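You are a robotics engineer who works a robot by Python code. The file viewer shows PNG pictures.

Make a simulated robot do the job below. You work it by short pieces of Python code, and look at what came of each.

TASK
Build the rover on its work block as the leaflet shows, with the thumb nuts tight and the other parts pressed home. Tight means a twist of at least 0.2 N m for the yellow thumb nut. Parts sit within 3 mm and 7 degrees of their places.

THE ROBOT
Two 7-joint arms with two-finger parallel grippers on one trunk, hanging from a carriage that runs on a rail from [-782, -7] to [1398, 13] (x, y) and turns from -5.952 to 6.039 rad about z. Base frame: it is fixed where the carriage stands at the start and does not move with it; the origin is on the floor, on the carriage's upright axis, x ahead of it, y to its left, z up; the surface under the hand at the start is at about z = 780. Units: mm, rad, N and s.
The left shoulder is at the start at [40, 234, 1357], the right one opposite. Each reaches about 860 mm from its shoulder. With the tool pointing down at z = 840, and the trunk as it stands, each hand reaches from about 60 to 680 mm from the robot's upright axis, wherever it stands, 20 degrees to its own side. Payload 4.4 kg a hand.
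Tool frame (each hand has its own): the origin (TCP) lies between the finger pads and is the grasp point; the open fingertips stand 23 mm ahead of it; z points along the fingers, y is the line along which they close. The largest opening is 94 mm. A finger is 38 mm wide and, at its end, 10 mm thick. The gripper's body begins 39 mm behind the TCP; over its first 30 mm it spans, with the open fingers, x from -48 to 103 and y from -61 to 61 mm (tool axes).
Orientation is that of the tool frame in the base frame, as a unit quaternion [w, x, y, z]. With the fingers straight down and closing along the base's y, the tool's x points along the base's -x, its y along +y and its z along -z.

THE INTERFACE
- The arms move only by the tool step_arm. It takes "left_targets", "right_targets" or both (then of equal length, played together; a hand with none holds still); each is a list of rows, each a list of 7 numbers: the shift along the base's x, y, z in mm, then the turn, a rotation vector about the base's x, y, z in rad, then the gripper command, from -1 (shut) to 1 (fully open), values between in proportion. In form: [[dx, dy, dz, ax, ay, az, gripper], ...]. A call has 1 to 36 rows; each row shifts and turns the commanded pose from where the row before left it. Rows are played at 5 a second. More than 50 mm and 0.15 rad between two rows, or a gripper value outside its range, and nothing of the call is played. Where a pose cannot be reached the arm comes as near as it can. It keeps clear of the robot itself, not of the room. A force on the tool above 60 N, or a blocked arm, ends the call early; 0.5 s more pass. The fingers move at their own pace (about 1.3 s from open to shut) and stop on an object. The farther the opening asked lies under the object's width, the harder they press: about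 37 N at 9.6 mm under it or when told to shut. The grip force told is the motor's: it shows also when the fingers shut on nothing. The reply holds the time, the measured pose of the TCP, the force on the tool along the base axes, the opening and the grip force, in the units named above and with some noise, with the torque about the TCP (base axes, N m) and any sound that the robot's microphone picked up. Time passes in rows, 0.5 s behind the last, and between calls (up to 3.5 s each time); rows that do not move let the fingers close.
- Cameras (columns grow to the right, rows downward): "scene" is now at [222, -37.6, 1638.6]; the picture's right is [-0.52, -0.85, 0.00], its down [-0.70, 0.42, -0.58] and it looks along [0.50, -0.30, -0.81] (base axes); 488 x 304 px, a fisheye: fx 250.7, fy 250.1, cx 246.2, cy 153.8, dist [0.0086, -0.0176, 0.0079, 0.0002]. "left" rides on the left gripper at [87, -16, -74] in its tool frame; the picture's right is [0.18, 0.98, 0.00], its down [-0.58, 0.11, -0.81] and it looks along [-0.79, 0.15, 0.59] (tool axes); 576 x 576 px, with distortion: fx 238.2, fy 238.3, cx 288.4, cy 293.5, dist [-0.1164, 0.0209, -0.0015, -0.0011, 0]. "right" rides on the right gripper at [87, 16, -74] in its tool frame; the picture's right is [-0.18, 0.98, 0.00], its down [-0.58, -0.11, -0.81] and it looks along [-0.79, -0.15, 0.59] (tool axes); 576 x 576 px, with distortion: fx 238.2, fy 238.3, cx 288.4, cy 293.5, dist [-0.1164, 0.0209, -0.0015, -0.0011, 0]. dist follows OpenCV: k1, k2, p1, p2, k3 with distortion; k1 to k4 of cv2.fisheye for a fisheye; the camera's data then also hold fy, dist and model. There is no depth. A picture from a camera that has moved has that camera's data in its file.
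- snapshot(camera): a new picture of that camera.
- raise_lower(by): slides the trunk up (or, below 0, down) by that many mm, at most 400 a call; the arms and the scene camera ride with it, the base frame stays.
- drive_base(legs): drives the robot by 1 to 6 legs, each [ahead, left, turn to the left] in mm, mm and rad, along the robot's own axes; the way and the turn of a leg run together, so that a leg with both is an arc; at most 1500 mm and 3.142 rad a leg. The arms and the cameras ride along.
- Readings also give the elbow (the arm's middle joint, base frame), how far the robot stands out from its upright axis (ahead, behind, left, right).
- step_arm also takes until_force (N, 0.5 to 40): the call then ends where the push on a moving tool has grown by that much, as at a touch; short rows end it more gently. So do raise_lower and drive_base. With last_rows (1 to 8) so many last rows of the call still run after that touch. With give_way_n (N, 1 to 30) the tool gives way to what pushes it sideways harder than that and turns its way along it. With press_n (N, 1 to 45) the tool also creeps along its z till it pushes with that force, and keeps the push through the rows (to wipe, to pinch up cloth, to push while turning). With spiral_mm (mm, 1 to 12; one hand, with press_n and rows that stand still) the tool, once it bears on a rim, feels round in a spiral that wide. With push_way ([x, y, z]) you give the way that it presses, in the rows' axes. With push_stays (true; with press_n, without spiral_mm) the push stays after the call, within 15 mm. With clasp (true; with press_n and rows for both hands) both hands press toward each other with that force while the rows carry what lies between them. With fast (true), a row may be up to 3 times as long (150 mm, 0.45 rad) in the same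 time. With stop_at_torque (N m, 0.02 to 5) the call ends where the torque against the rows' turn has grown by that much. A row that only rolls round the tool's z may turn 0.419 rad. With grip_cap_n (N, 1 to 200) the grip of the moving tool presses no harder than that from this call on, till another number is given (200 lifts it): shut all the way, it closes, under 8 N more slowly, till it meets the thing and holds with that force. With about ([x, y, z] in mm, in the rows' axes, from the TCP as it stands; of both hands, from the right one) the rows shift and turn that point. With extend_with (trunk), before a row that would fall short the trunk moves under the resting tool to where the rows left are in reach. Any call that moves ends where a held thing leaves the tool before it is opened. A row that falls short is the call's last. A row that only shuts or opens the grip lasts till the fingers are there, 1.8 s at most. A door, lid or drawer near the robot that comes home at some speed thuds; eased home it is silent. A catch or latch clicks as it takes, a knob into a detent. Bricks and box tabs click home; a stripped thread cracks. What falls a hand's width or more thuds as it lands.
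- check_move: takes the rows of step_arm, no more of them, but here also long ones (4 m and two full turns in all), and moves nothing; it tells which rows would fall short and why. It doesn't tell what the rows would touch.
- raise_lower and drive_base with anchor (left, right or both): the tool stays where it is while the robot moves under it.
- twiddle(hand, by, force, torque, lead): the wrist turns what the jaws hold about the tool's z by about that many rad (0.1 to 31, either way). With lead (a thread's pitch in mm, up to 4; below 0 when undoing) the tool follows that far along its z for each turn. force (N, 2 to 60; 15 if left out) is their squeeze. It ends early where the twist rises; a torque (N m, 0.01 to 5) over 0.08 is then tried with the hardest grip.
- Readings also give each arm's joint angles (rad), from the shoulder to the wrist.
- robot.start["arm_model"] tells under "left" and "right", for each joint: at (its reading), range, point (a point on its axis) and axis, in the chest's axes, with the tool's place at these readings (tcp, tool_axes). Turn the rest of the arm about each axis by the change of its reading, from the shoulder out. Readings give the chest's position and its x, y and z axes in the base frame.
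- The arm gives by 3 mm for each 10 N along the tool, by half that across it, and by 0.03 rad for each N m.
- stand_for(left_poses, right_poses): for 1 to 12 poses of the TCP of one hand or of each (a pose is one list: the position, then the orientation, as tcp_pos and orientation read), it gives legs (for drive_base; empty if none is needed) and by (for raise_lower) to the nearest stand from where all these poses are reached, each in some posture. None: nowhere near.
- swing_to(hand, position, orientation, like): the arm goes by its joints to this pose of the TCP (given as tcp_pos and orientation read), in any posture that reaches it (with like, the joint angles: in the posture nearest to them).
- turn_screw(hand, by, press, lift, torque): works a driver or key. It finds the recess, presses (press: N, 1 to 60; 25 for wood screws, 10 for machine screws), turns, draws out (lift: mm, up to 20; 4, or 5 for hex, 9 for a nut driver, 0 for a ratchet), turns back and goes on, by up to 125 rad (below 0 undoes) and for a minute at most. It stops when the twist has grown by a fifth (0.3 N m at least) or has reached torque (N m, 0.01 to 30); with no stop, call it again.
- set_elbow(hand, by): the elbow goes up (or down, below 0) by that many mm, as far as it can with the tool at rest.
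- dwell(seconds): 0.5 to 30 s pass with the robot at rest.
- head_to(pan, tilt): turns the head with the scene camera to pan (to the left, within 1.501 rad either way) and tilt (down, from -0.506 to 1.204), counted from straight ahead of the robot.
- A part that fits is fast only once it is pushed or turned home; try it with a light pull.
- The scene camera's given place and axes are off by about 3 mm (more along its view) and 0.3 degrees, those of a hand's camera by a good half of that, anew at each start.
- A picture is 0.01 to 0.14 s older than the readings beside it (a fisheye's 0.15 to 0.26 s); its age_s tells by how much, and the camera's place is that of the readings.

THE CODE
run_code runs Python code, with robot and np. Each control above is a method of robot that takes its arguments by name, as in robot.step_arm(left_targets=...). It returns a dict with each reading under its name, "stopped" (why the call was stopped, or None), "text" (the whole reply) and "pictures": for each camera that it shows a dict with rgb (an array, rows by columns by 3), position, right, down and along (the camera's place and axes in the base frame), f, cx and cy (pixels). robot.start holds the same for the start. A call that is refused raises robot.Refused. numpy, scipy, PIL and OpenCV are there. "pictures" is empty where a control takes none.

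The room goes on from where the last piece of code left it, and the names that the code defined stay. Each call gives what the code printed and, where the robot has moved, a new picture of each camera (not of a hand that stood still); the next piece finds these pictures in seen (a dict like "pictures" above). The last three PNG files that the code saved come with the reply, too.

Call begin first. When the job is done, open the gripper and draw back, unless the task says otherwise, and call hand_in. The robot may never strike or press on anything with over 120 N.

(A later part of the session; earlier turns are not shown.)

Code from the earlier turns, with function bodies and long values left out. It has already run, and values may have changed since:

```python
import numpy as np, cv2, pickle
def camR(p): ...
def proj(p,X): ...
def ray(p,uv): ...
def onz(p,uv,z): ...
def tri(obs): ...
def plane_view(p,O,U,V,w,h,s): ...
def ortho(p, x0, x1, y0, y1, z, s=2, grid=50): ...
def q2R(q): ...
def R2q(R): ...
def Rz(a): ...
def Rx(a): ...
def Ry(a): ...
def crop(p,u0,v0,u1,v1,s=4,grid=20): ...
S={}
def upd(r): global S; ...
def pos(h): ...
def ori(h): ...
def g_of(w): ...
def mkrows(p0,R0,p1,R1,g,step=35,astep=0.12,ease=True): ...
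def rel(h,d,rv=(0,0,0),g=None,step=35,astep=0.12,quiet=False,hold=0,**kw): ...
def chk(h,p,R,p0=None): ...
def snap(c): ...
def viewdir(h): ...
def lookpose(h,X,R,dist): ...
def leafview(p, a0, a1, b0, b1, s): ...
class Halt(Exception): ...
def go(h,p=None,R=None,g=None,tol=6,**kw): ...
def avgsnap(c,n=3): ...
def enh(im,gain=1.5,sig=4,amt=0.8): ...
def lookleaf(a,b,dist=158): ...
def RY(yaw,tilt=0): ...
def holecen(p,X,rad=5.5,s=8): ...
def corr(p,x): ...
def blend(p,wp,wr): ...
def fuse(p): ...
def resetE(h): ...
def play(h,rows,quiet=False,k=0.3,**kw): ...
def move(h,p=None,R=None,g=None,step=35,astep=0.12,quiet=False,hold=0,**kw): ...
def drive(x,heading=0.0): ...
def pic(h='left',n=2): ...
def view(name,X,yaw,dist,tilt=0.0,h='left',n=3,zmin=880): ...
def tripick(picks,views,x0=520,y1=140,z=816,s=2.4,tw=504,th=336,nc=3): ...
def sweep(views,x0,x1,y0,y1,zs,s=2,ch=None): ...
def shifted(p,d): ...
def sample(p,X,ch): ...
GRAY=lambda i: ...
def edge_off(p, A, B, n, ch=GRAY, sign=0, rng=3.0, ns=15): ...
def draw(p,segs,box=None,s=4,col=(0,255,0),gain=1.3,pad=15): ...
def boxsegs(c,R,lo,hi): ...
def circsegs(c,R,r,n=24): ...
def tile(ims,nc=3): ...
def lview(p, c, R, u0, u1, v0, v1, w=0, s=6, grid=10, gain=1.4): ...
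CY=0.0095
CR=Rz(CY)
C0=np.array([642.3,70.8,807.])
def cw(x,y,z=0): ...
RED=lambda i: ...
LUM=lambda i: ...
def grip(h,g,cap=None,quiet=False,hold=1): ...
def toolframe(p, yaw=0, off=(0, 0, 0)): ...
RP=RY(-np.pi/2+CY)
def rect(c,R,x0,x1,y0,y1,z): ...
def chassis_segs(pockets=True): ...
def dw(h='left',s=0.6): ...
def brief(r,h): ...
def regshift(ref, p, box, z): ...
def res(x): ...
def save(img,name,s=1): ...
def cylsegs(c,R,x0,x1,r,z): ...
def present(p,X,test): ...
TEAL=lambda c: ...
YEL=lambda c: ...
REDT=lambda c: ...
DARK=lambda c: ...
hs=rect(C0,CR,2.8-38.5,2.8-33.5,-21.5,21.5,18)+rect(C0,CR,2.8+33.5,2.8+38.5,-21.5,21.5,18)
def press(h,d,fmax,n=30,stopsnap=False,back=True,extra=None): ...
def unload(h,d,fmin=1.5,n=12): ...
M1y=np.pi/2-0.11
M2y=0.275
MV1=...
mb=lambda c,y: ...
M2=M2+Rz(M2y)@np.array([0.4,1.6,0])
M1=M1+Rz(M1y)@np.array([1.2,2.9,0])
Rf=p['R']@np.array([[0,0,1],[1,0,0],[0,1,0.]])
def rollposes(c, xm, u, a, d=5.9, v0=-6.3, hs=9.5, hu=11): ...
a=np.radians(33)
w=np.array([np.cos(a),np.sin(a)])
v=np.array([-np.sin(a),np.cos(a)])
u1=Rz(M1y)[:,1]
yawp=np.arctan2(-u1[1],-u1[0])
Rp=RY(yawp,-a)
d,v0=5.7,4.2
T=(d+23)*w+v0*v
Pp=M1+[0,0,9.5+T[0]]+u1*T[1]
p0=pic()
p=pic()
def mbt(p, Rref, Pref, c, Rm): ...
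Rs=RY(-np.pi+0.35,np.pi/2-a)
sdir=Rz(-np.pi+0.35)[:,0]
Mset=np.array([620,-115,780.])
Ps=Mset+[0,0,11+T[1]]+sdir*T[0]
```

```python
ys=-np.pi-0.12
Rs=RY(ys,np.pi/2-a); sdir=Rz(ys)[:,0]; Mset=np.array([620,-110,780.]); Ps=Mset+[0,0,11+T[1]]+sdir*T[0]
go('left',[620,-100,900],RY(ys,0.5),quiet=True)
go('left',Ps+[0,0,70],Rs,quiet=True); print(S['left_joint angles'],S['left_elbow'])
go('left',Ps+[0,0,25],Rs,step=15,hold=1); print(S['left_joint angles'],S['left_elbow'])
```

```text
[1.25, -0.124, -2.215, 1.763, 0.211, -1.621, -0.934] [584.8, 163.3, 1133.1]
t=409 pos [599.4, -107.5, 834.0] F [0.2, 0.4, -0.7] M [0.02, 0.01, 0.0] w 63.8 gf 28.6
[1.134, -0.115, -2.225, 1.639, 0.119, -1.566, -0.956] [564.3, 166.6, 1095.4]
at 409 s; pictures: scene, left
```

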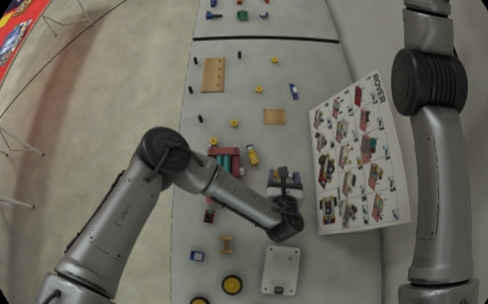

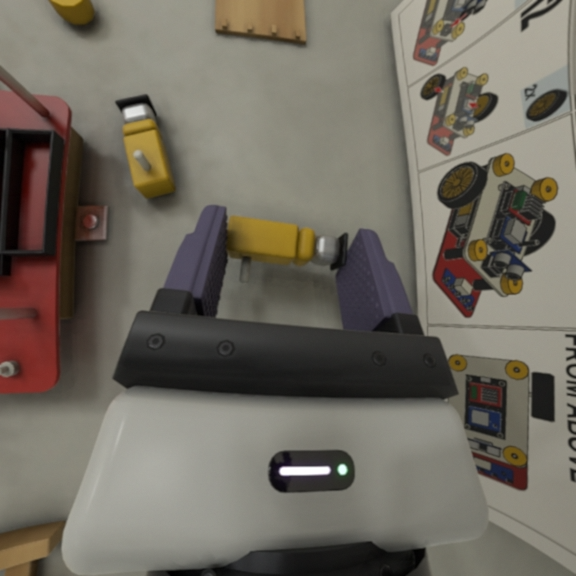

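```python
go('left',Ps+[0,0,5],Rs,step=6,quiet=True,until_force=4)
r=rel('left',[0,0,-9],step=0.7,until_force=2.5); print(Ps)
p0=pic()
grip('left',g_of(78))
p1=pic()
rel('left',[0,0,50],step=10,quiet=True)
go('left',[610,-100,920],RY(ys,0.3),quiet=True)
MAy=ys+np.pi/2; MA=Mset.copy()
pv=view('ma',MA+[0,0,22],ys,160,0.29,zmin=850)
save(tile([enh(crop(q,200,190,400,300,4,0),1.3) for q in(p0,p1)]+[lview(pv,MA,Rz(MAy),-42,42,-30,20,22,9,5)],2),'o1.png'); print(Rz(-MAy)@(pv['position']-MA))
```

```text
t=413 pos [598.6, -108.0, 812.0] F [0.3, 0.5, 1.3] M [-0.07, -0.06, -0.02] w 63.8 gf 28.4 STOP: stopped in row 8 (left hand): touch
[ 598.374 -107.392  810.154]
t=414 pos [598.6, -107.9, 812.0] F [0.6, 0.4, -0.2] M [0.0, 0.03, 0.02] w 77.8 gf 0.1
[ -8.336   0.975 180.952]
at 418 s; pictures: scene, left, o1.png
```

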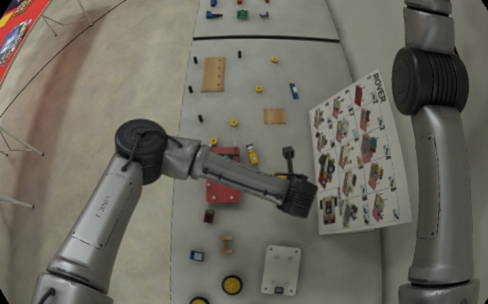

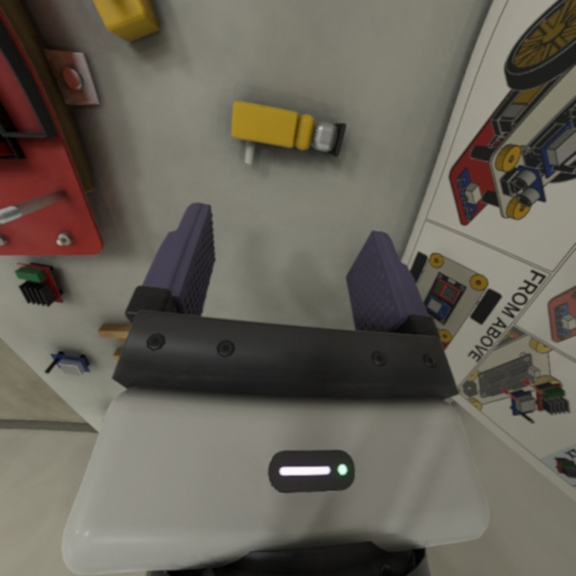

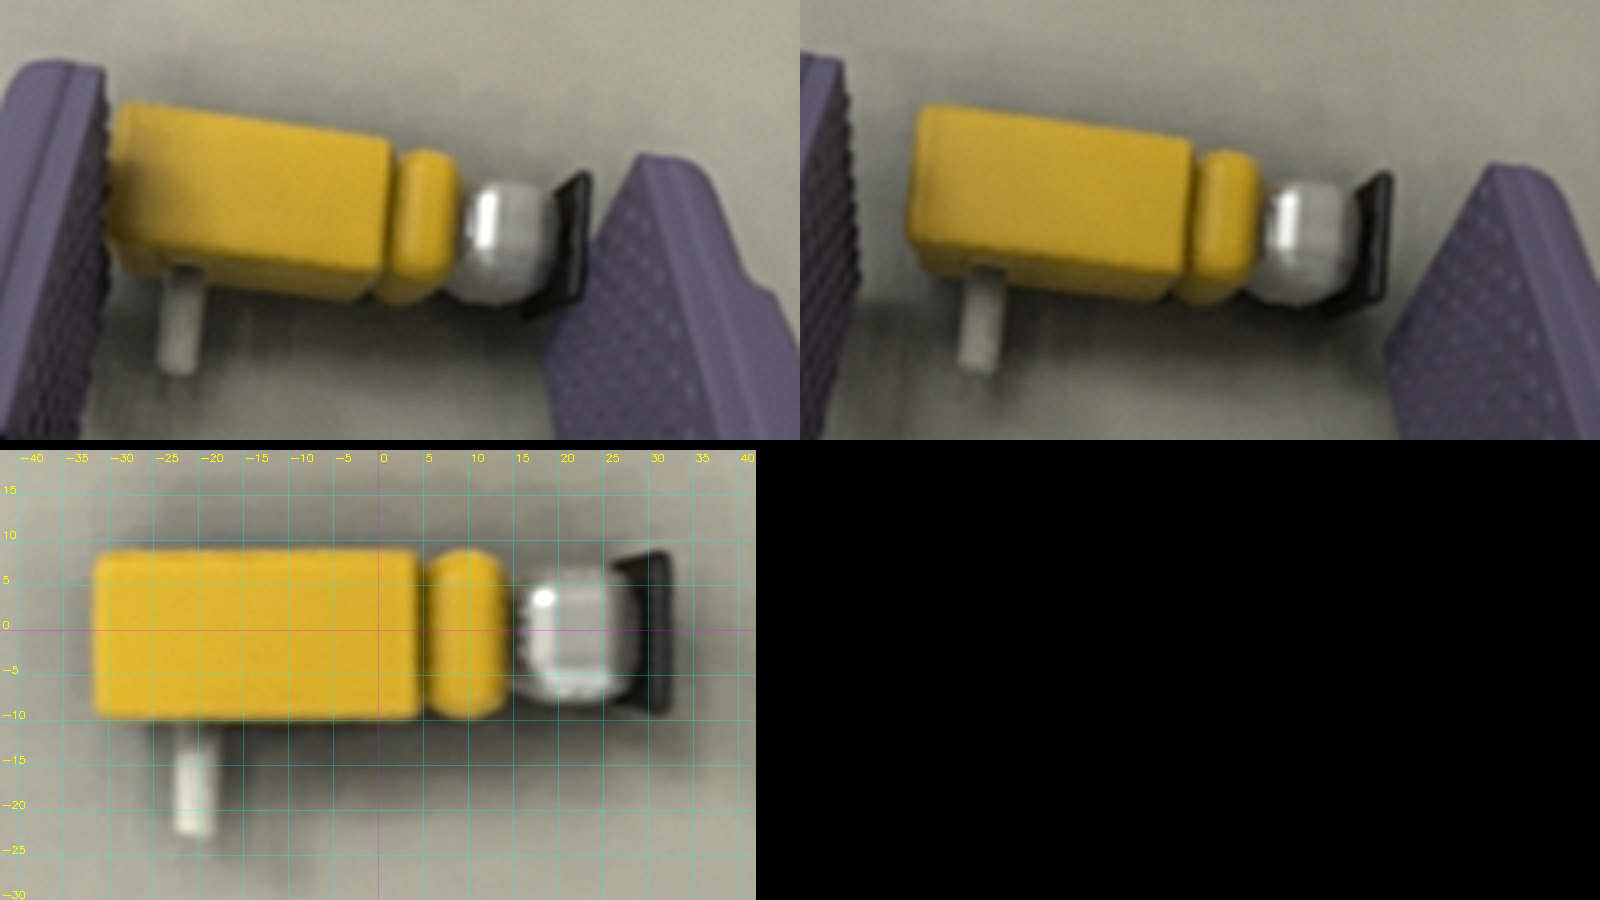

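```python
MA=MA+Rz(MAy)@np.array([0.4,-0.4,0])
go('left',[620,-100,900],RY(-1.7),quiet=True)
r=upd(robot.raise_lower(by=90)); resetE('left'); resetE('right')
R=RY(ys+np.pi); G=MA+sdir*5.5
go('left',[G[0],G[1],870],R,quiet=True)
go('left',[G[0],G[1],830],R,step=12,hold=1,quiet=True)
p=pic(); mbu=lambda c,Rm:boxsegs(c,Rm,(-32,-9.4,0),(32,9.4,22)); i0=draw(p,mbu(MA,Rz(MAy)),s=4)
present(p,MA+Rz(MAy)@[-25,0,22],YEL); present(p,MA+Rz(MAy)@[0,0,22],YEL)
go('left',[G[0],G[1],814],R,step=5,until_force=5)
grip('left',-1,cap=30)
assert 62<S['left_width']<66
rel('left',[0,0,25],step=8,hold=1)
pc=pic(); c,Rt=toolframe(pc,0,(0,-5.5,-34))
i1=lview(pc,c,Rt,-42,42,-22,32,22,8,5); i2=draw(pc,mbu(c,Rt),s=4)
go('left',[G[0],G[1],925],RP,quiet=True)
t=cw(6.6,37.4+5.5)
go('left',[t[0],t[1],920],RP,quiet=True)
go('left',[t[0],t[1],895],RP,step=15,hold=2)
p=pic()
save(tile([i0,i1,i2,lview(p,C0,CR,-40,70,15,60,8,8,5,1.6)],2),'o1.png'); print(CR.T@(p['tcp']-C0))
save(draw(p,chassis_segs()+hs,s=4),'o2.png')
```

```text
t=430 pos [614.0, -108.5, 813.7] F [-0.1, 0.3, -0.1] M [0.0, -0.03, 0.01] w 77.8 gf 0.0
t=431 pos [613.9, -108.5, 813.7] F [-0.1, 0.7, 0.3] M [-0.06, -0.02, -0.01] w 64.0 gf 26.3
t=432 pos [615.7, -108.4, 838.9] F [0.4, 0.0, -1.0] M [-0.03, 0.0, -0.03] w 64.0 gf 26.2
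t=439 pos [648.8, 114.4, 895.6] F [1.2, -0.7, -0.1] M [0.03, 0.0, 0.01] w 64.0 gf 27.0
[ 6.712 43.326 85.814]
at 439 s; pictures: scene, right, left, o1.png, o2.png
```

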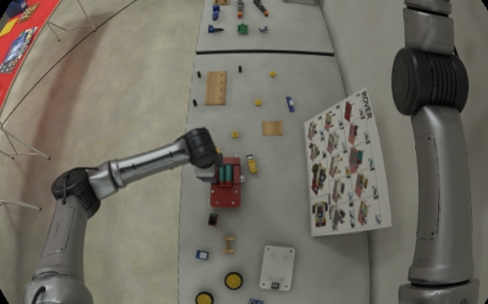

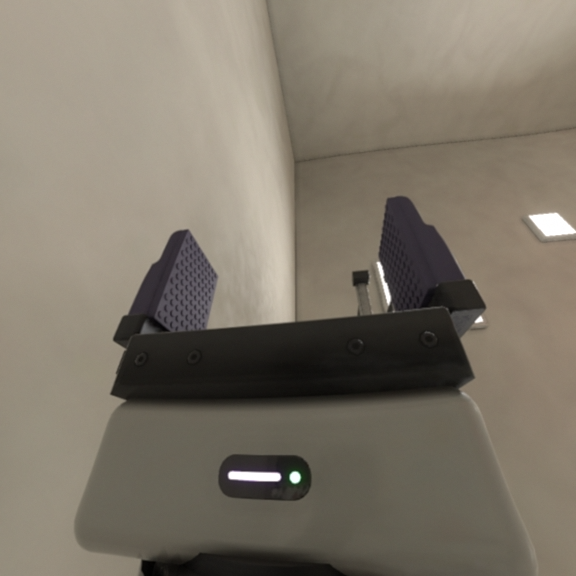

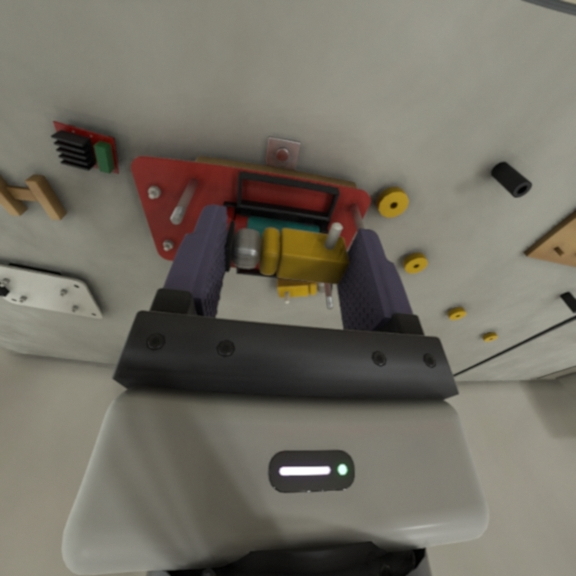

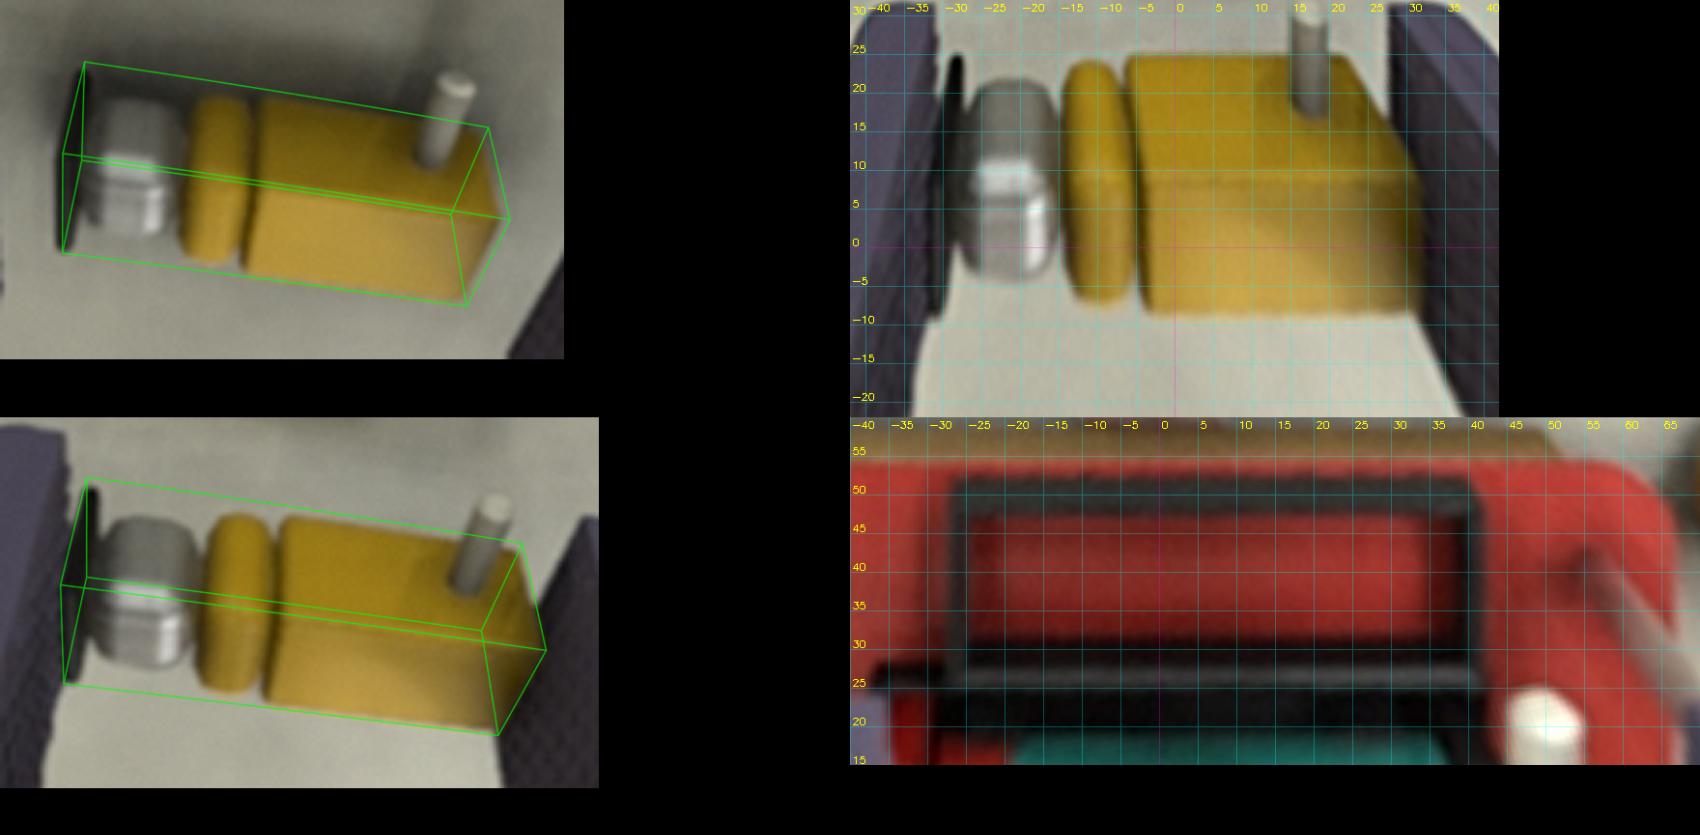

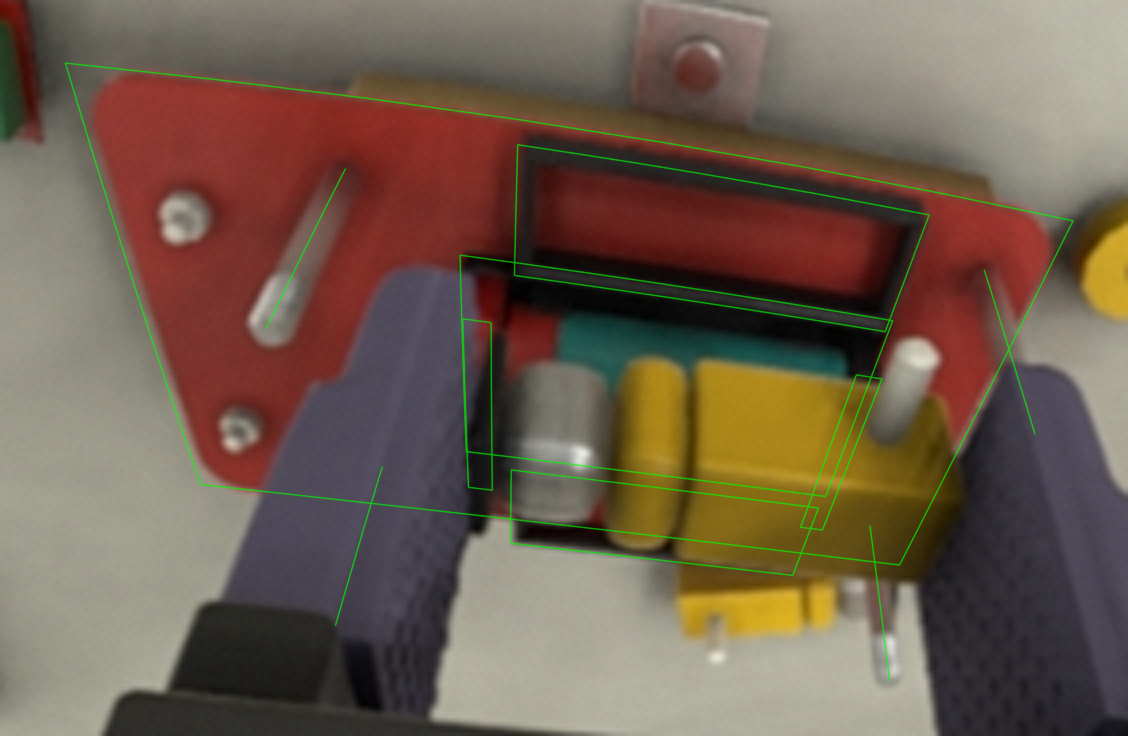

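```python
t=cw(7.0,37.3+5.5)
go('left',[t[0],t[1],855],RP,step=5,hold=1,until_force=3)
p=pic(); i0=draw(p,chassis_segs()+hs,s=4,box=[180,150,420,310]); print(CR.T@(p['tcp']-C0))
sn=press('left',[0,0,-1.2],7,n=14)
p=pic(); save(tile([i0,draw(p,chassis_segs()+hs,s=4,box=[180,150,420,310])],2),'o1.png')
```

```text
t=441 pos [648.9, 113.2, 855.0] F [0.2, -0.4, -0.3] M [0.01, -0.03, -0.03] w 64.0 gf 26.7
[ 6.694 42.731 45.678]
854.0:-0.5(1) | 853.3:-0.8(1) | 851.2:-0.6(0) | 850.0:0.7(0) | 849.6:1.7(1) | 846.8:0.4(1) | 847.2:-0.3(1) | 845.3:-0.4(0) | 842.9:0.5(1) | 843.1:0.1(1) | 843.1:2.8(1) | 843.0:5.7(1) | 843.0:7.2(2)
t=450 pos [649.0, 113.6, 843.0] F [-1.5, 0.8, 7.2] M [0.0, 0.04, 0.0] w 64.0 gf 26.7
at 450 s; pictures: scene, left, o1.png
```

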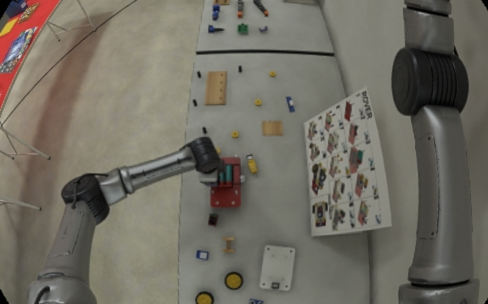

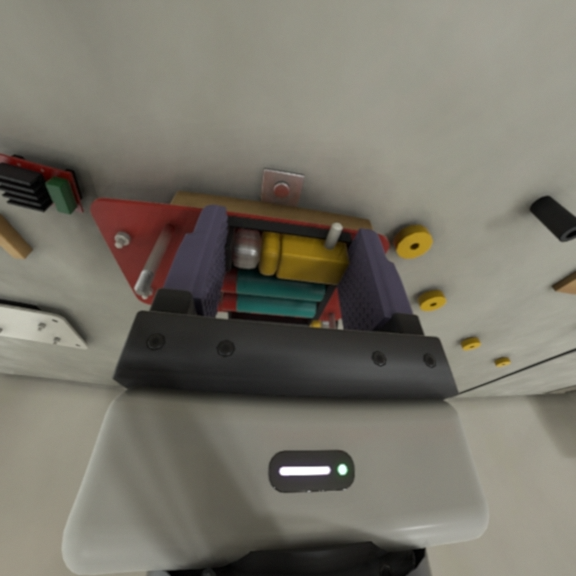

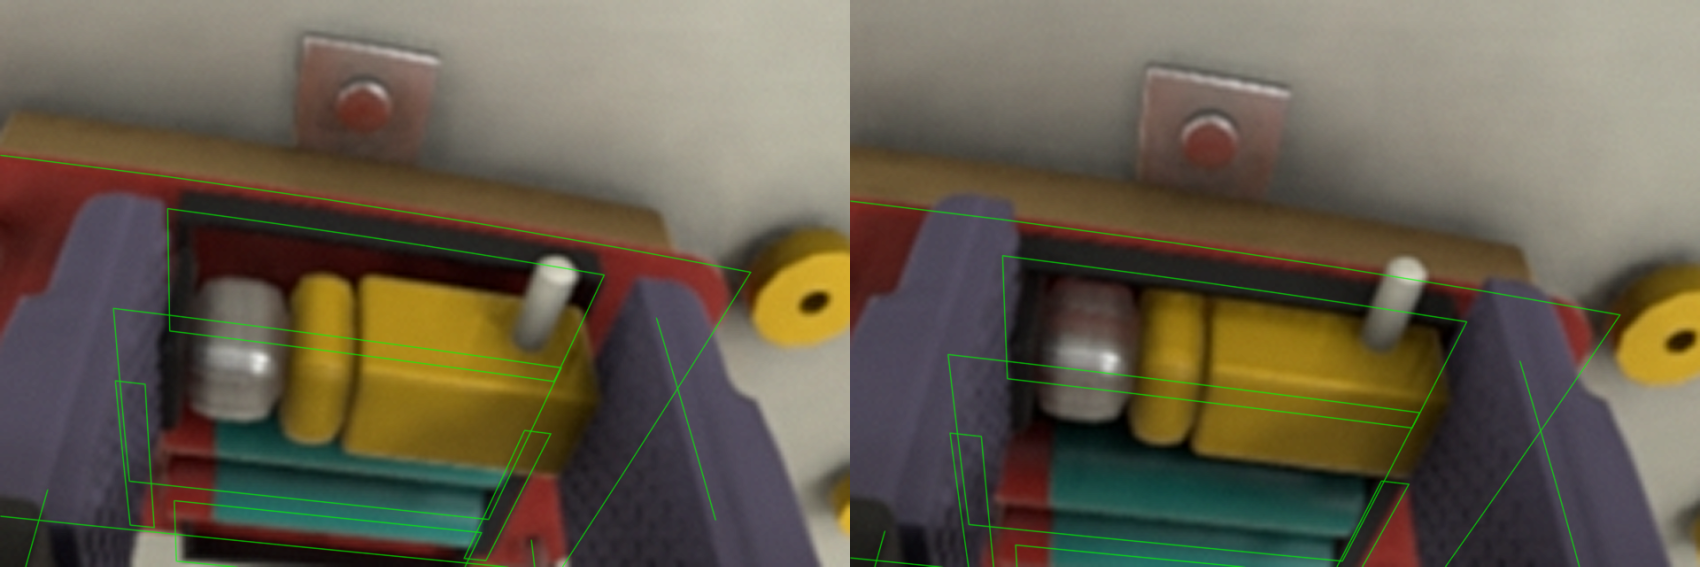

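```python
sn=press('left',[0,0,-1.2],17,n=8)
unload('left',[0,0,1])
pa=pic()
for i in range(2): r=rel('left',[0,0,1.2],hold=3)
pb=pic(); print('hand vs chassis',regshift(pa,pb,(560,610,85,121),809))
sn=press('left',[0,0,-1.2],8,n=8)
unload('left',[0,0,1])
```

```text
843.0:10.6(3) | 843.2:14.7(3) | 843.1:17.1(3)
t=452 pos [649.6, 113.0, 843.1] F [-2.9, -0.4, 17.1] M [0.01, 0.09, -0.04] w 64.0 gf 26.8
t=455 pos [649.0, 113.0, 843.3] F [-0.7, 0.7, -0.1] M [0.02, -0.05, -0.02] w 64.0 gf 26.7
t=456 pos [648.8, 113.0, 844.4] F [0.0, -0.1, -0.4] M [-0.01, 0.02, -0.03] w 64.0 gf 26.3
t=457 pos [649.4, 114.4, 845.2] F [1.1, 0.5, 0.1] M [0.01, 0.01, 0.02] w 64.0 gf 26.8
hand vs chassis [-0.593 -1.34  -0.294]
843.3:0.7(0) | 842.4:2.5(1) | 842.3:5.4(2) | 842.3:7.5(1) | 842.3:10.6(2)
t=461 pos [649.6, 113.6, 842.3] F [-1.5, 0.6, 10.6] M [0.06, 0.04, 0.02] w 64.0 gf 26.5
t=462 pos [649.2, 113.7, 842.4] F [0.1, -0.2, 0.8] M [0.0, -0.02, 0.04] w 64.0 gf 26.5
at 462 s; pictures: scene
```

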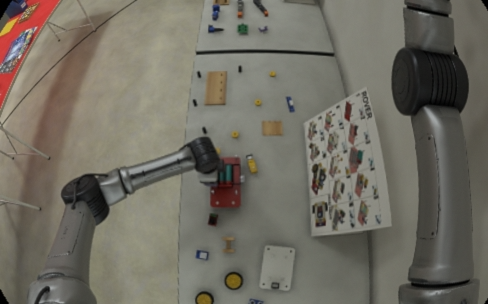

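```python
grip('left',g_of(68))
rel('left',[0,0,70],step=6,until_force=4); resetE('left')
p=view('c3',cw(0,0,10),-np.pi/2,215,0.29,zmin=900)
save(lview(p,C0,CR,-110,80,-65,70,22,8,10,1.4),'o1.png')
u2=-Rz(M2y)[:,1]; yaw2=np.arctan2(-u2[1],-u2[0]); print(yaw2)
Rp2=RY(yaw2,-a); Pp2=M2+[0,0,9.5+T[0]]+u2*T[1]
print(robot.stand_for(left_poses=[[*Pp2,*R2q(Rp2)]])['text'])
```

```text
t=463 pos [649.3, 113.7, 842.5] F [0.1, -0.4, 0.2] M [0.0, 0.04, -0.02] w 67.9 gf 0.3
t=467 pos [648.5, 113.4, 912.6] F [0.2, -0.6, -0.8] M [-0.02, 0.02, -0.03] w 67.9 gf 0.0
1.8457963267948967
legs: [[63.4, 0.6, 0.0]]
by: -300.0
at 468 s; pictures: scene, left, o1.png
```

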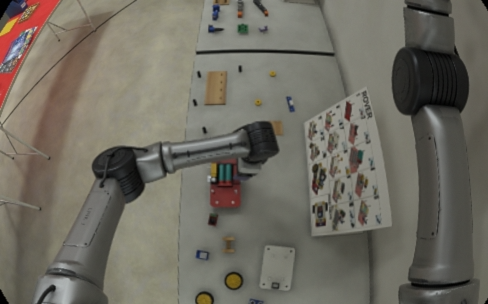

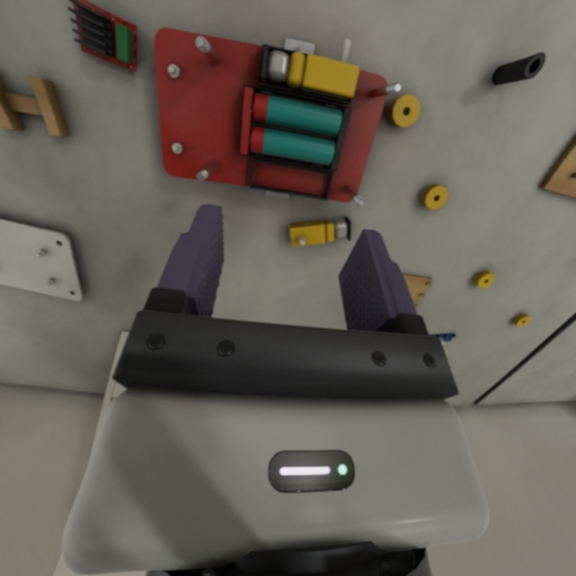

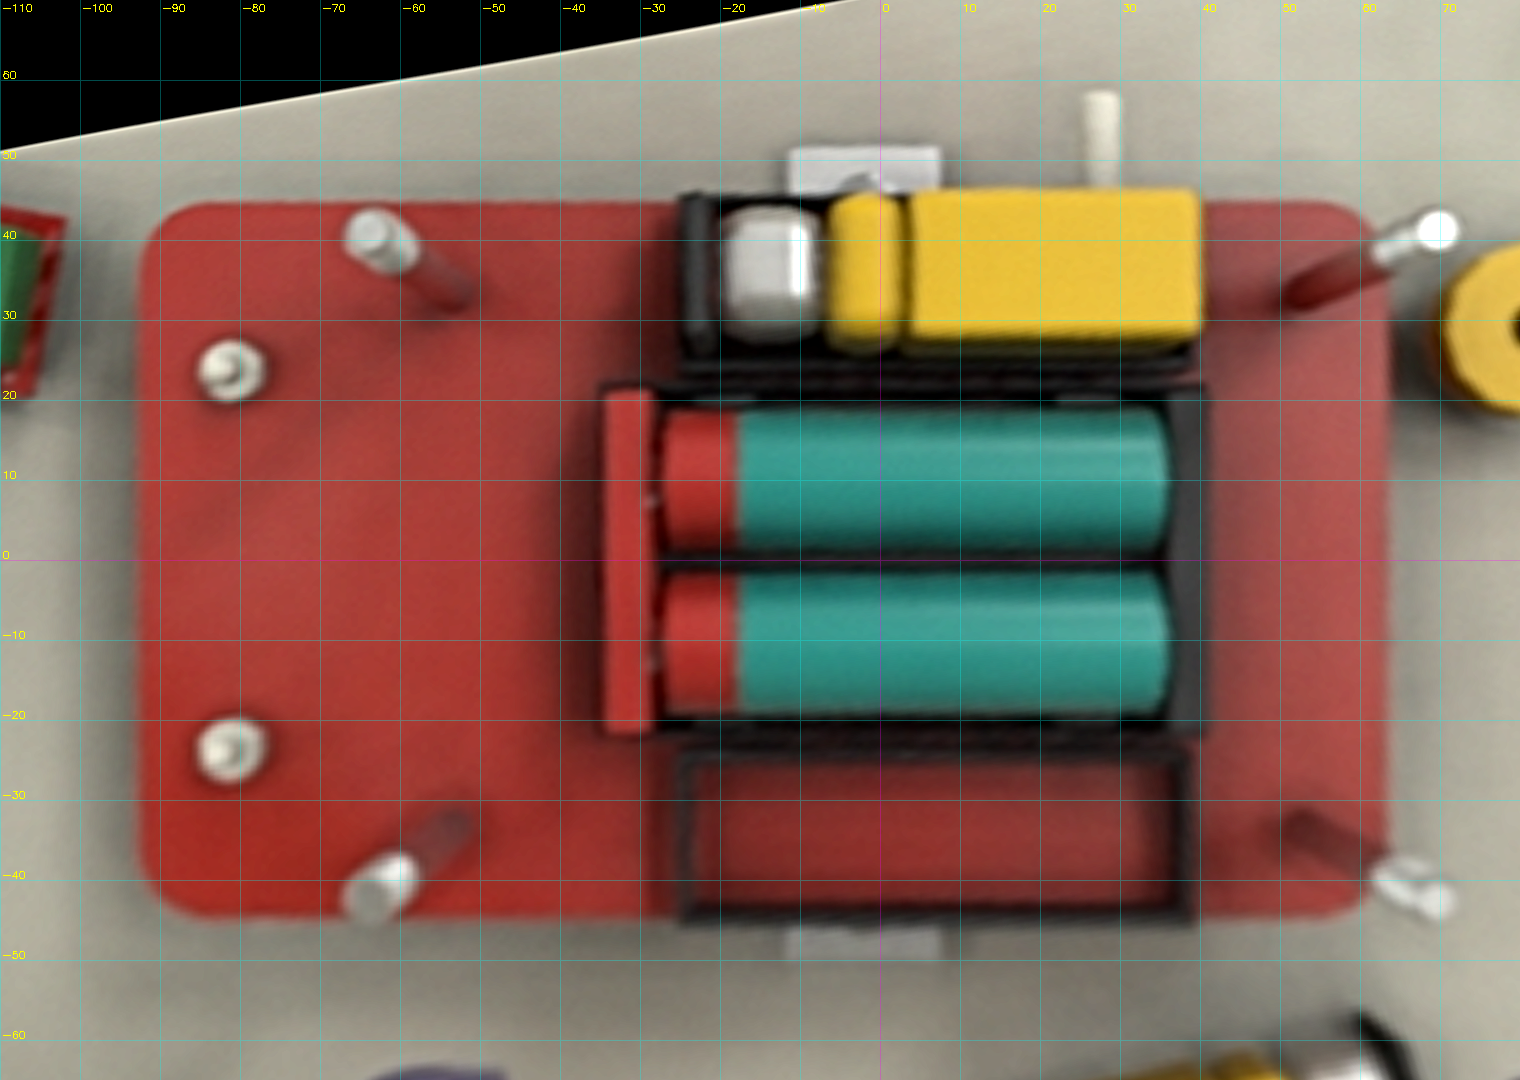

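```python
R=RY(M2y-np.pi/2); G=M2+u2*8
go('left',[G[0],G[1],900],R,g=g_of(78),quiet=True)
go('left',[G[0],G[1],835],R,step=12,hold=1,quiet=True,until_force=4)
p=pic(); i0=draw(p,mb(M2,M2y),s=4)
present(p,M2+Rz(M2y)@[-10,0,19],YEL); present(p,M2+Rz(M2y)@[0,-5,19],YEL)
go('left',[G[0],G[1],813],R,step=4,until_force=4)
grip('left',-1,cap=25)
assert 62<S['left_width']<66
go('left',[G[0],G[1]-5,895],R,step=12,quiet=True)
M2n=np.array([632,-112,780.]); M2ny=-np.pi/2-0.11; un=-Rz(M2ny)[:,1]; Gn=M2n+un*8; Rn=RY(M2ny-np.pi/2)
go('left',[660,-90,895],RY(-2.2),quiet=True)
go('left',[Gn[0],Gn[1],880],Rn,quiet=True)
go('left',[Gn[0],Gn[1],818],Rn,step=12,quiet=True)
r=rel('left',[0,0,-9],step=0.7,until_force=2.5)
grip('left',g_of(80))
rel('left',[0,0,40],step=10,quiet=True)
pv=view('mb',M2n+[0,0,19],M2ny-np.pi/2,165,0.29,zmin=850)
save(tile([i0,lview(pv,M2n,Rz(M2ny),-42,42,-20,20,19,9,5)],2),'o1.png')
```

```text
t=474 pos [696.8, -27.7, 812.7] F [-0.3, -0.6, -0.2] M [-0.02, 0.05, -0.02] w 78.0 gf 0.1
t=476 pos [696.6, -28.0, 812.8] F [-0.6, 0.9, -0.2] M [0.03, 0.02, -0.01] w 63.8 gf 21.9
t=487 pos [624.3, -110.1, 812.9] F [-0.5, 0.1, 1.0] M [0.0, -0.01, -0.01] w 63.8 gf 21.7 STOP: stopped in row 12 (left hand): touch
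t=488 pos [624.3, -110.2, 812.9] F [0.6, 0.0, 0.1] M [0.0, -0.03, 0.0] w 80.1 gf 0.0
at 491 s; pictures: scene, left, o1.png
```

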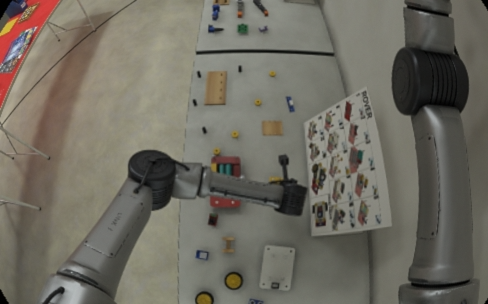

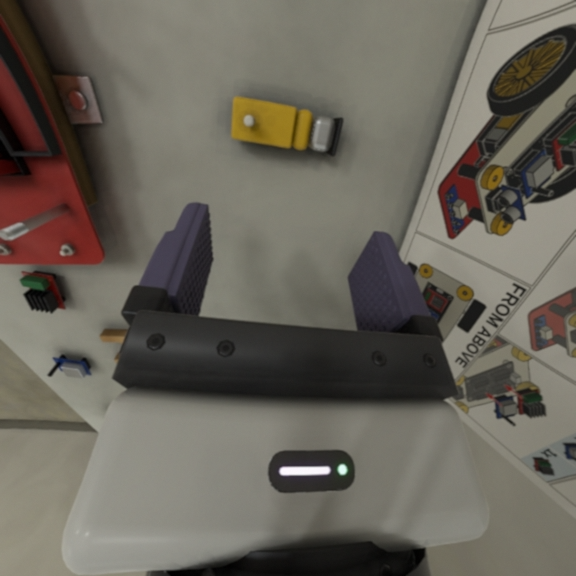

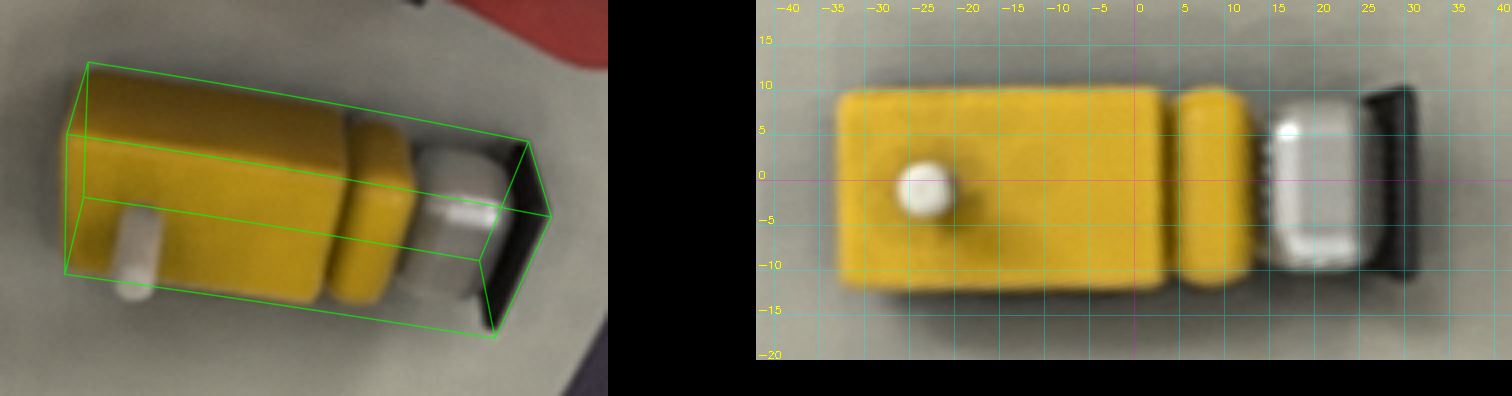

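```python
M2n=M2n+Rz(M2ny)@np.array([-0.7,-0.7,0])
Pp=M2n+[0,0,9.5+T[0]]+un*T[1]; yawp=-0.11; Rp=RY(yawp,-a)
go('left',[615,-100,930],RY(-1.7),quiet=True)
go('left',[610,-110,960],RY(yawp,0),g=g_of(80),quiet=True)
r=upd(robot.raise_lower(by=-90)); resetE('left'); resetE('right')
go('left',Pp+[0,0,60],Rp,quiet=True)
go('left',Pp+[0,0,22],Rp,step=12,hold=1,quiet=True)
p=pic(); i0=draw(p,mb(M2n,M2ny),s=4)
present(p,M2n+Rz(M2ny)@[-10,-11,10],YEL); present(p,M2n+Rz(M2ny)@[0,-11,10],YEL)
go('left',Pp,Rp,step=4,until_force=4)
grip('left',-1,cap=30); assert 62<S['left_width']<66
rel('left',[0,0,30],step=8,hold=1)
p=pic(); i1=draw(p,mbt(p,Rp,Pp,M2n,Rz(M2ny)),s=4)
go('left',[630,-100,900],Rp,quiet=True)
go('left',[640,-90,900],RY(yawp,0),quiet=True)
go('left',[640,-90,900],RY(-1.6,0.4),quiet=True)
go('left',[620,-100,900],RY(ys,0.5),quiet=True)
go('left',Ps+[0,0,70],Rs,quiet=True)
go('left',Ps+[0,0,12],Rs,step=12,hold=1); print(S['left_elbow'])
p=pic(); i2=enh(crop(p,200,190,400,300,3,0),1.3)
save(tile([i0,i1,i2],3),'o1.png')
```

```text
t=504 pos [612.0, -108.6, 810.6] F [0.7, 0.3, 0.0] M [-0.03, 0.0, -0.02] w 80.1 gf 0.0
t=506 pos [611.9, -108.6, 810.6] F [0.0, -0.2, 0.8] M [0.02, -0.02, -0.04] w 63.6 gf 28.6
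t=507 pos [611.2, -110.3, 841.1] F [0.8, -0.2, 0.0] M [-0.01, -0.04, -0.02] w 63.6 gf 28.3
t=520 pos [597.9, -106.3, 821.5] F [0.2, -0.2, -0.2] M [-0.01, -0.01, -0.01] w 63.6 gf 27.8
[559.5, 175.4, 1078.4]
at 520 s; pictures: scene, right, left, o1.png
```

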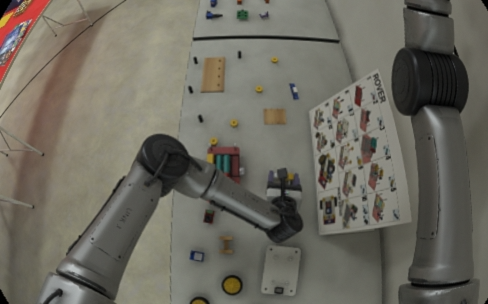

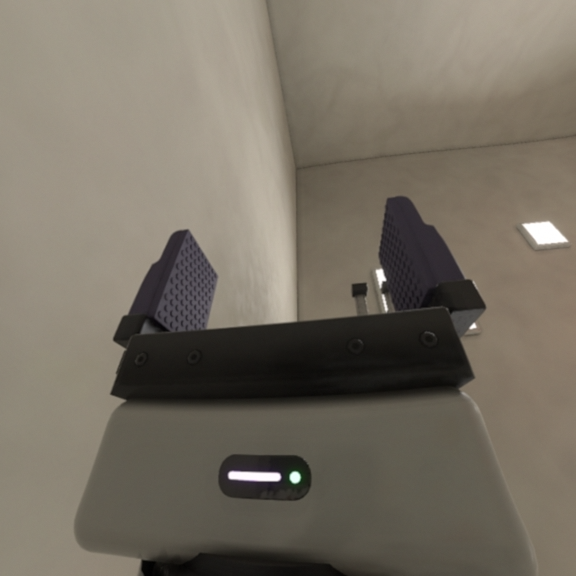

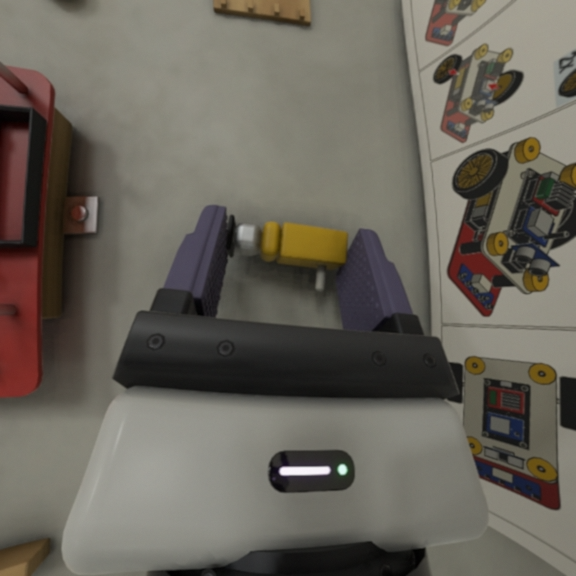

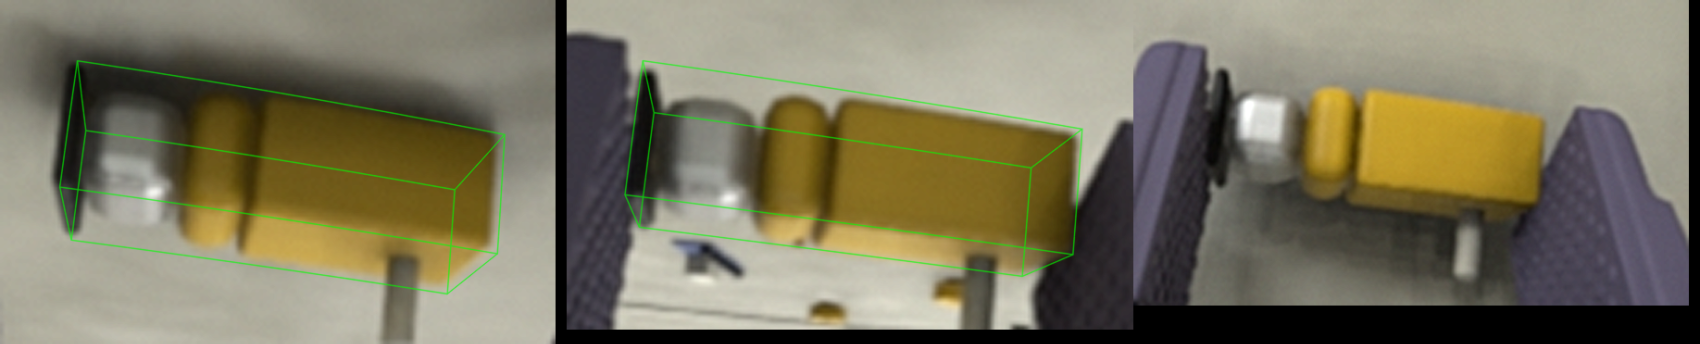

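```python
go('left',Ps+[0,0,5],Rs,step=4,quiet=True,until_force=4)
r=rel('left',[0,0,-9],step=0.7,until_force=2.5)
grip('left',g_of(78))
rel('left',[0,0,50],step=10,quiet=True)
go('left',[610,-100,920],RY(ys,0.3),quiet=True)
MAy=ys-np.pi/2; MA=Mset.copy()
pv=view('ma',MA+[0,0,22],ys,160,0.29,zmin=850)
Rm=Rz(MAy)
def ctr(p,c,Rm,hx,hy,z,ch,xr=(-25,0)):
    P=lambda x,y:c+Rm@np.array([x,y,z])
    a=edge_off(p,P(xr[0],hy),P(xr[1],hy),Rm[:,1],ch,-1)[0]; b=edge_off(p,P(xr[0],-hy),P(xr[1],-hy),-Rm[:,1],ch,-1)[0]
    e=edge_off(p,P(-hx,-5),P(-hx,5),-Rm[:,0],ch,-1)[0]
    return a,b,e
o=ctr(pv,MA,Rm,32,9.4,22,lambda i:i[...,0]-i[...,2]); print(o)
iv=lview(pv,MA,Rm,-42,42,-20,30,22,7,5)
assert max(map(abs,o))<2.5
MA=MA+Rm@np.array([-o[2],(o[0]-o[1])/2,0])
go('left',[620,-100,900],RY(-1.7),quiet=True)
r=upd(robot.raise_lower(by=90)); resetE('left'); resetE('right')
R=RY(ys+np.pi); G=MA+sdir*5.5
go('left',[G[0],G[1],870],R,quiet=True)
go('left',[G[0],G[1],830],R,step=12,hold=1,quiet=True)
p=pic()
present(p,MA+Rm@[-25,0,22],YEL); present(p,MA+Rm@[0,0,22],YEL)
go('left',[G[0],G[1],814],R,step=5,until_force=5)
grip('left',-1,cap=30)
assert 62<S['left_width']<66
rel('left',[0,0,25],step=8,hold=1)
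pc=pic(); c,Rt=toolframe(pc,0,(0,-5.5,-34))
i1=lview(pc,c,Rt,-42,42,-22,32,22,8,5); i2=draw(pc,mbu(c,Rt),s=4)
RP2=RY(np.pi/2+CY)
go('left',[G[0],G[1]+40,925],RY(0.8),quiet=True)
t=cw(7.0,-37.3-5.5)
go('left',[t[0],t[1],920],RP2,quiet=True)
go('left',[t[0],t[1],895],RP2,step=15,hold=2); print(S['left_joint angles'])
p=pic()
save(tile([iv,i1,i2,lview(p,C0,CR,-40,70,-60,-15,8,8,5,1.6)],2),'o1.png'); print(CR.T@(p['tcp']-C0))
save(draw(p,chassis_segs()+hs,s=4),'o2.png')
```

```text
t=523 pos [598.2, -107.1, 811.2] F [-0.1, 0.2, -0.9] M [-0.01, -0.02, 0.05] w 63.6 gf 28.4 STOP: stopped in row 9 (left hand): touch
t=524 pos [598.2, -107.1, 811.2] F [0.2, -0.7, -0.1] M [0.01, 0.01, -0.01] w 77.5 gf 0.0
(-0.3832514528074392, 0.28182134674762577, -0.4147683378005442)
t=539 pos [616.2, -108.8, 814.9] F [-0.4, 1.1, 0.1] M [-0.03, 0.02, 0.03] w 77.5 gf 0.0
t=541 pos [616.2, -108.7, 814.9] F [0.2, 0.6, 0.1] M [0.0, -0.01, 0.02] w 63.7 gf 29.2
t=542 pos [615.9, -108.0, 839.3] F [-0.3, 0.7, -0.1] M [0.02, 0.02, -0.01] w 63.7 gf 28.9
t=548 pos [650.5, 28.7, 894.8] F [-0.9, 0.0, -0.3] M [0.0, -0.01, 0.02] w 63.7 gf 29.0
[0.372, 0.052, -0.698, 1.545, 0.281, -1.796, 2.304]
[  7.121 -41.896  85.755]
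at 548 s; pictures: scene, right, left, o1.png, o2.png
```

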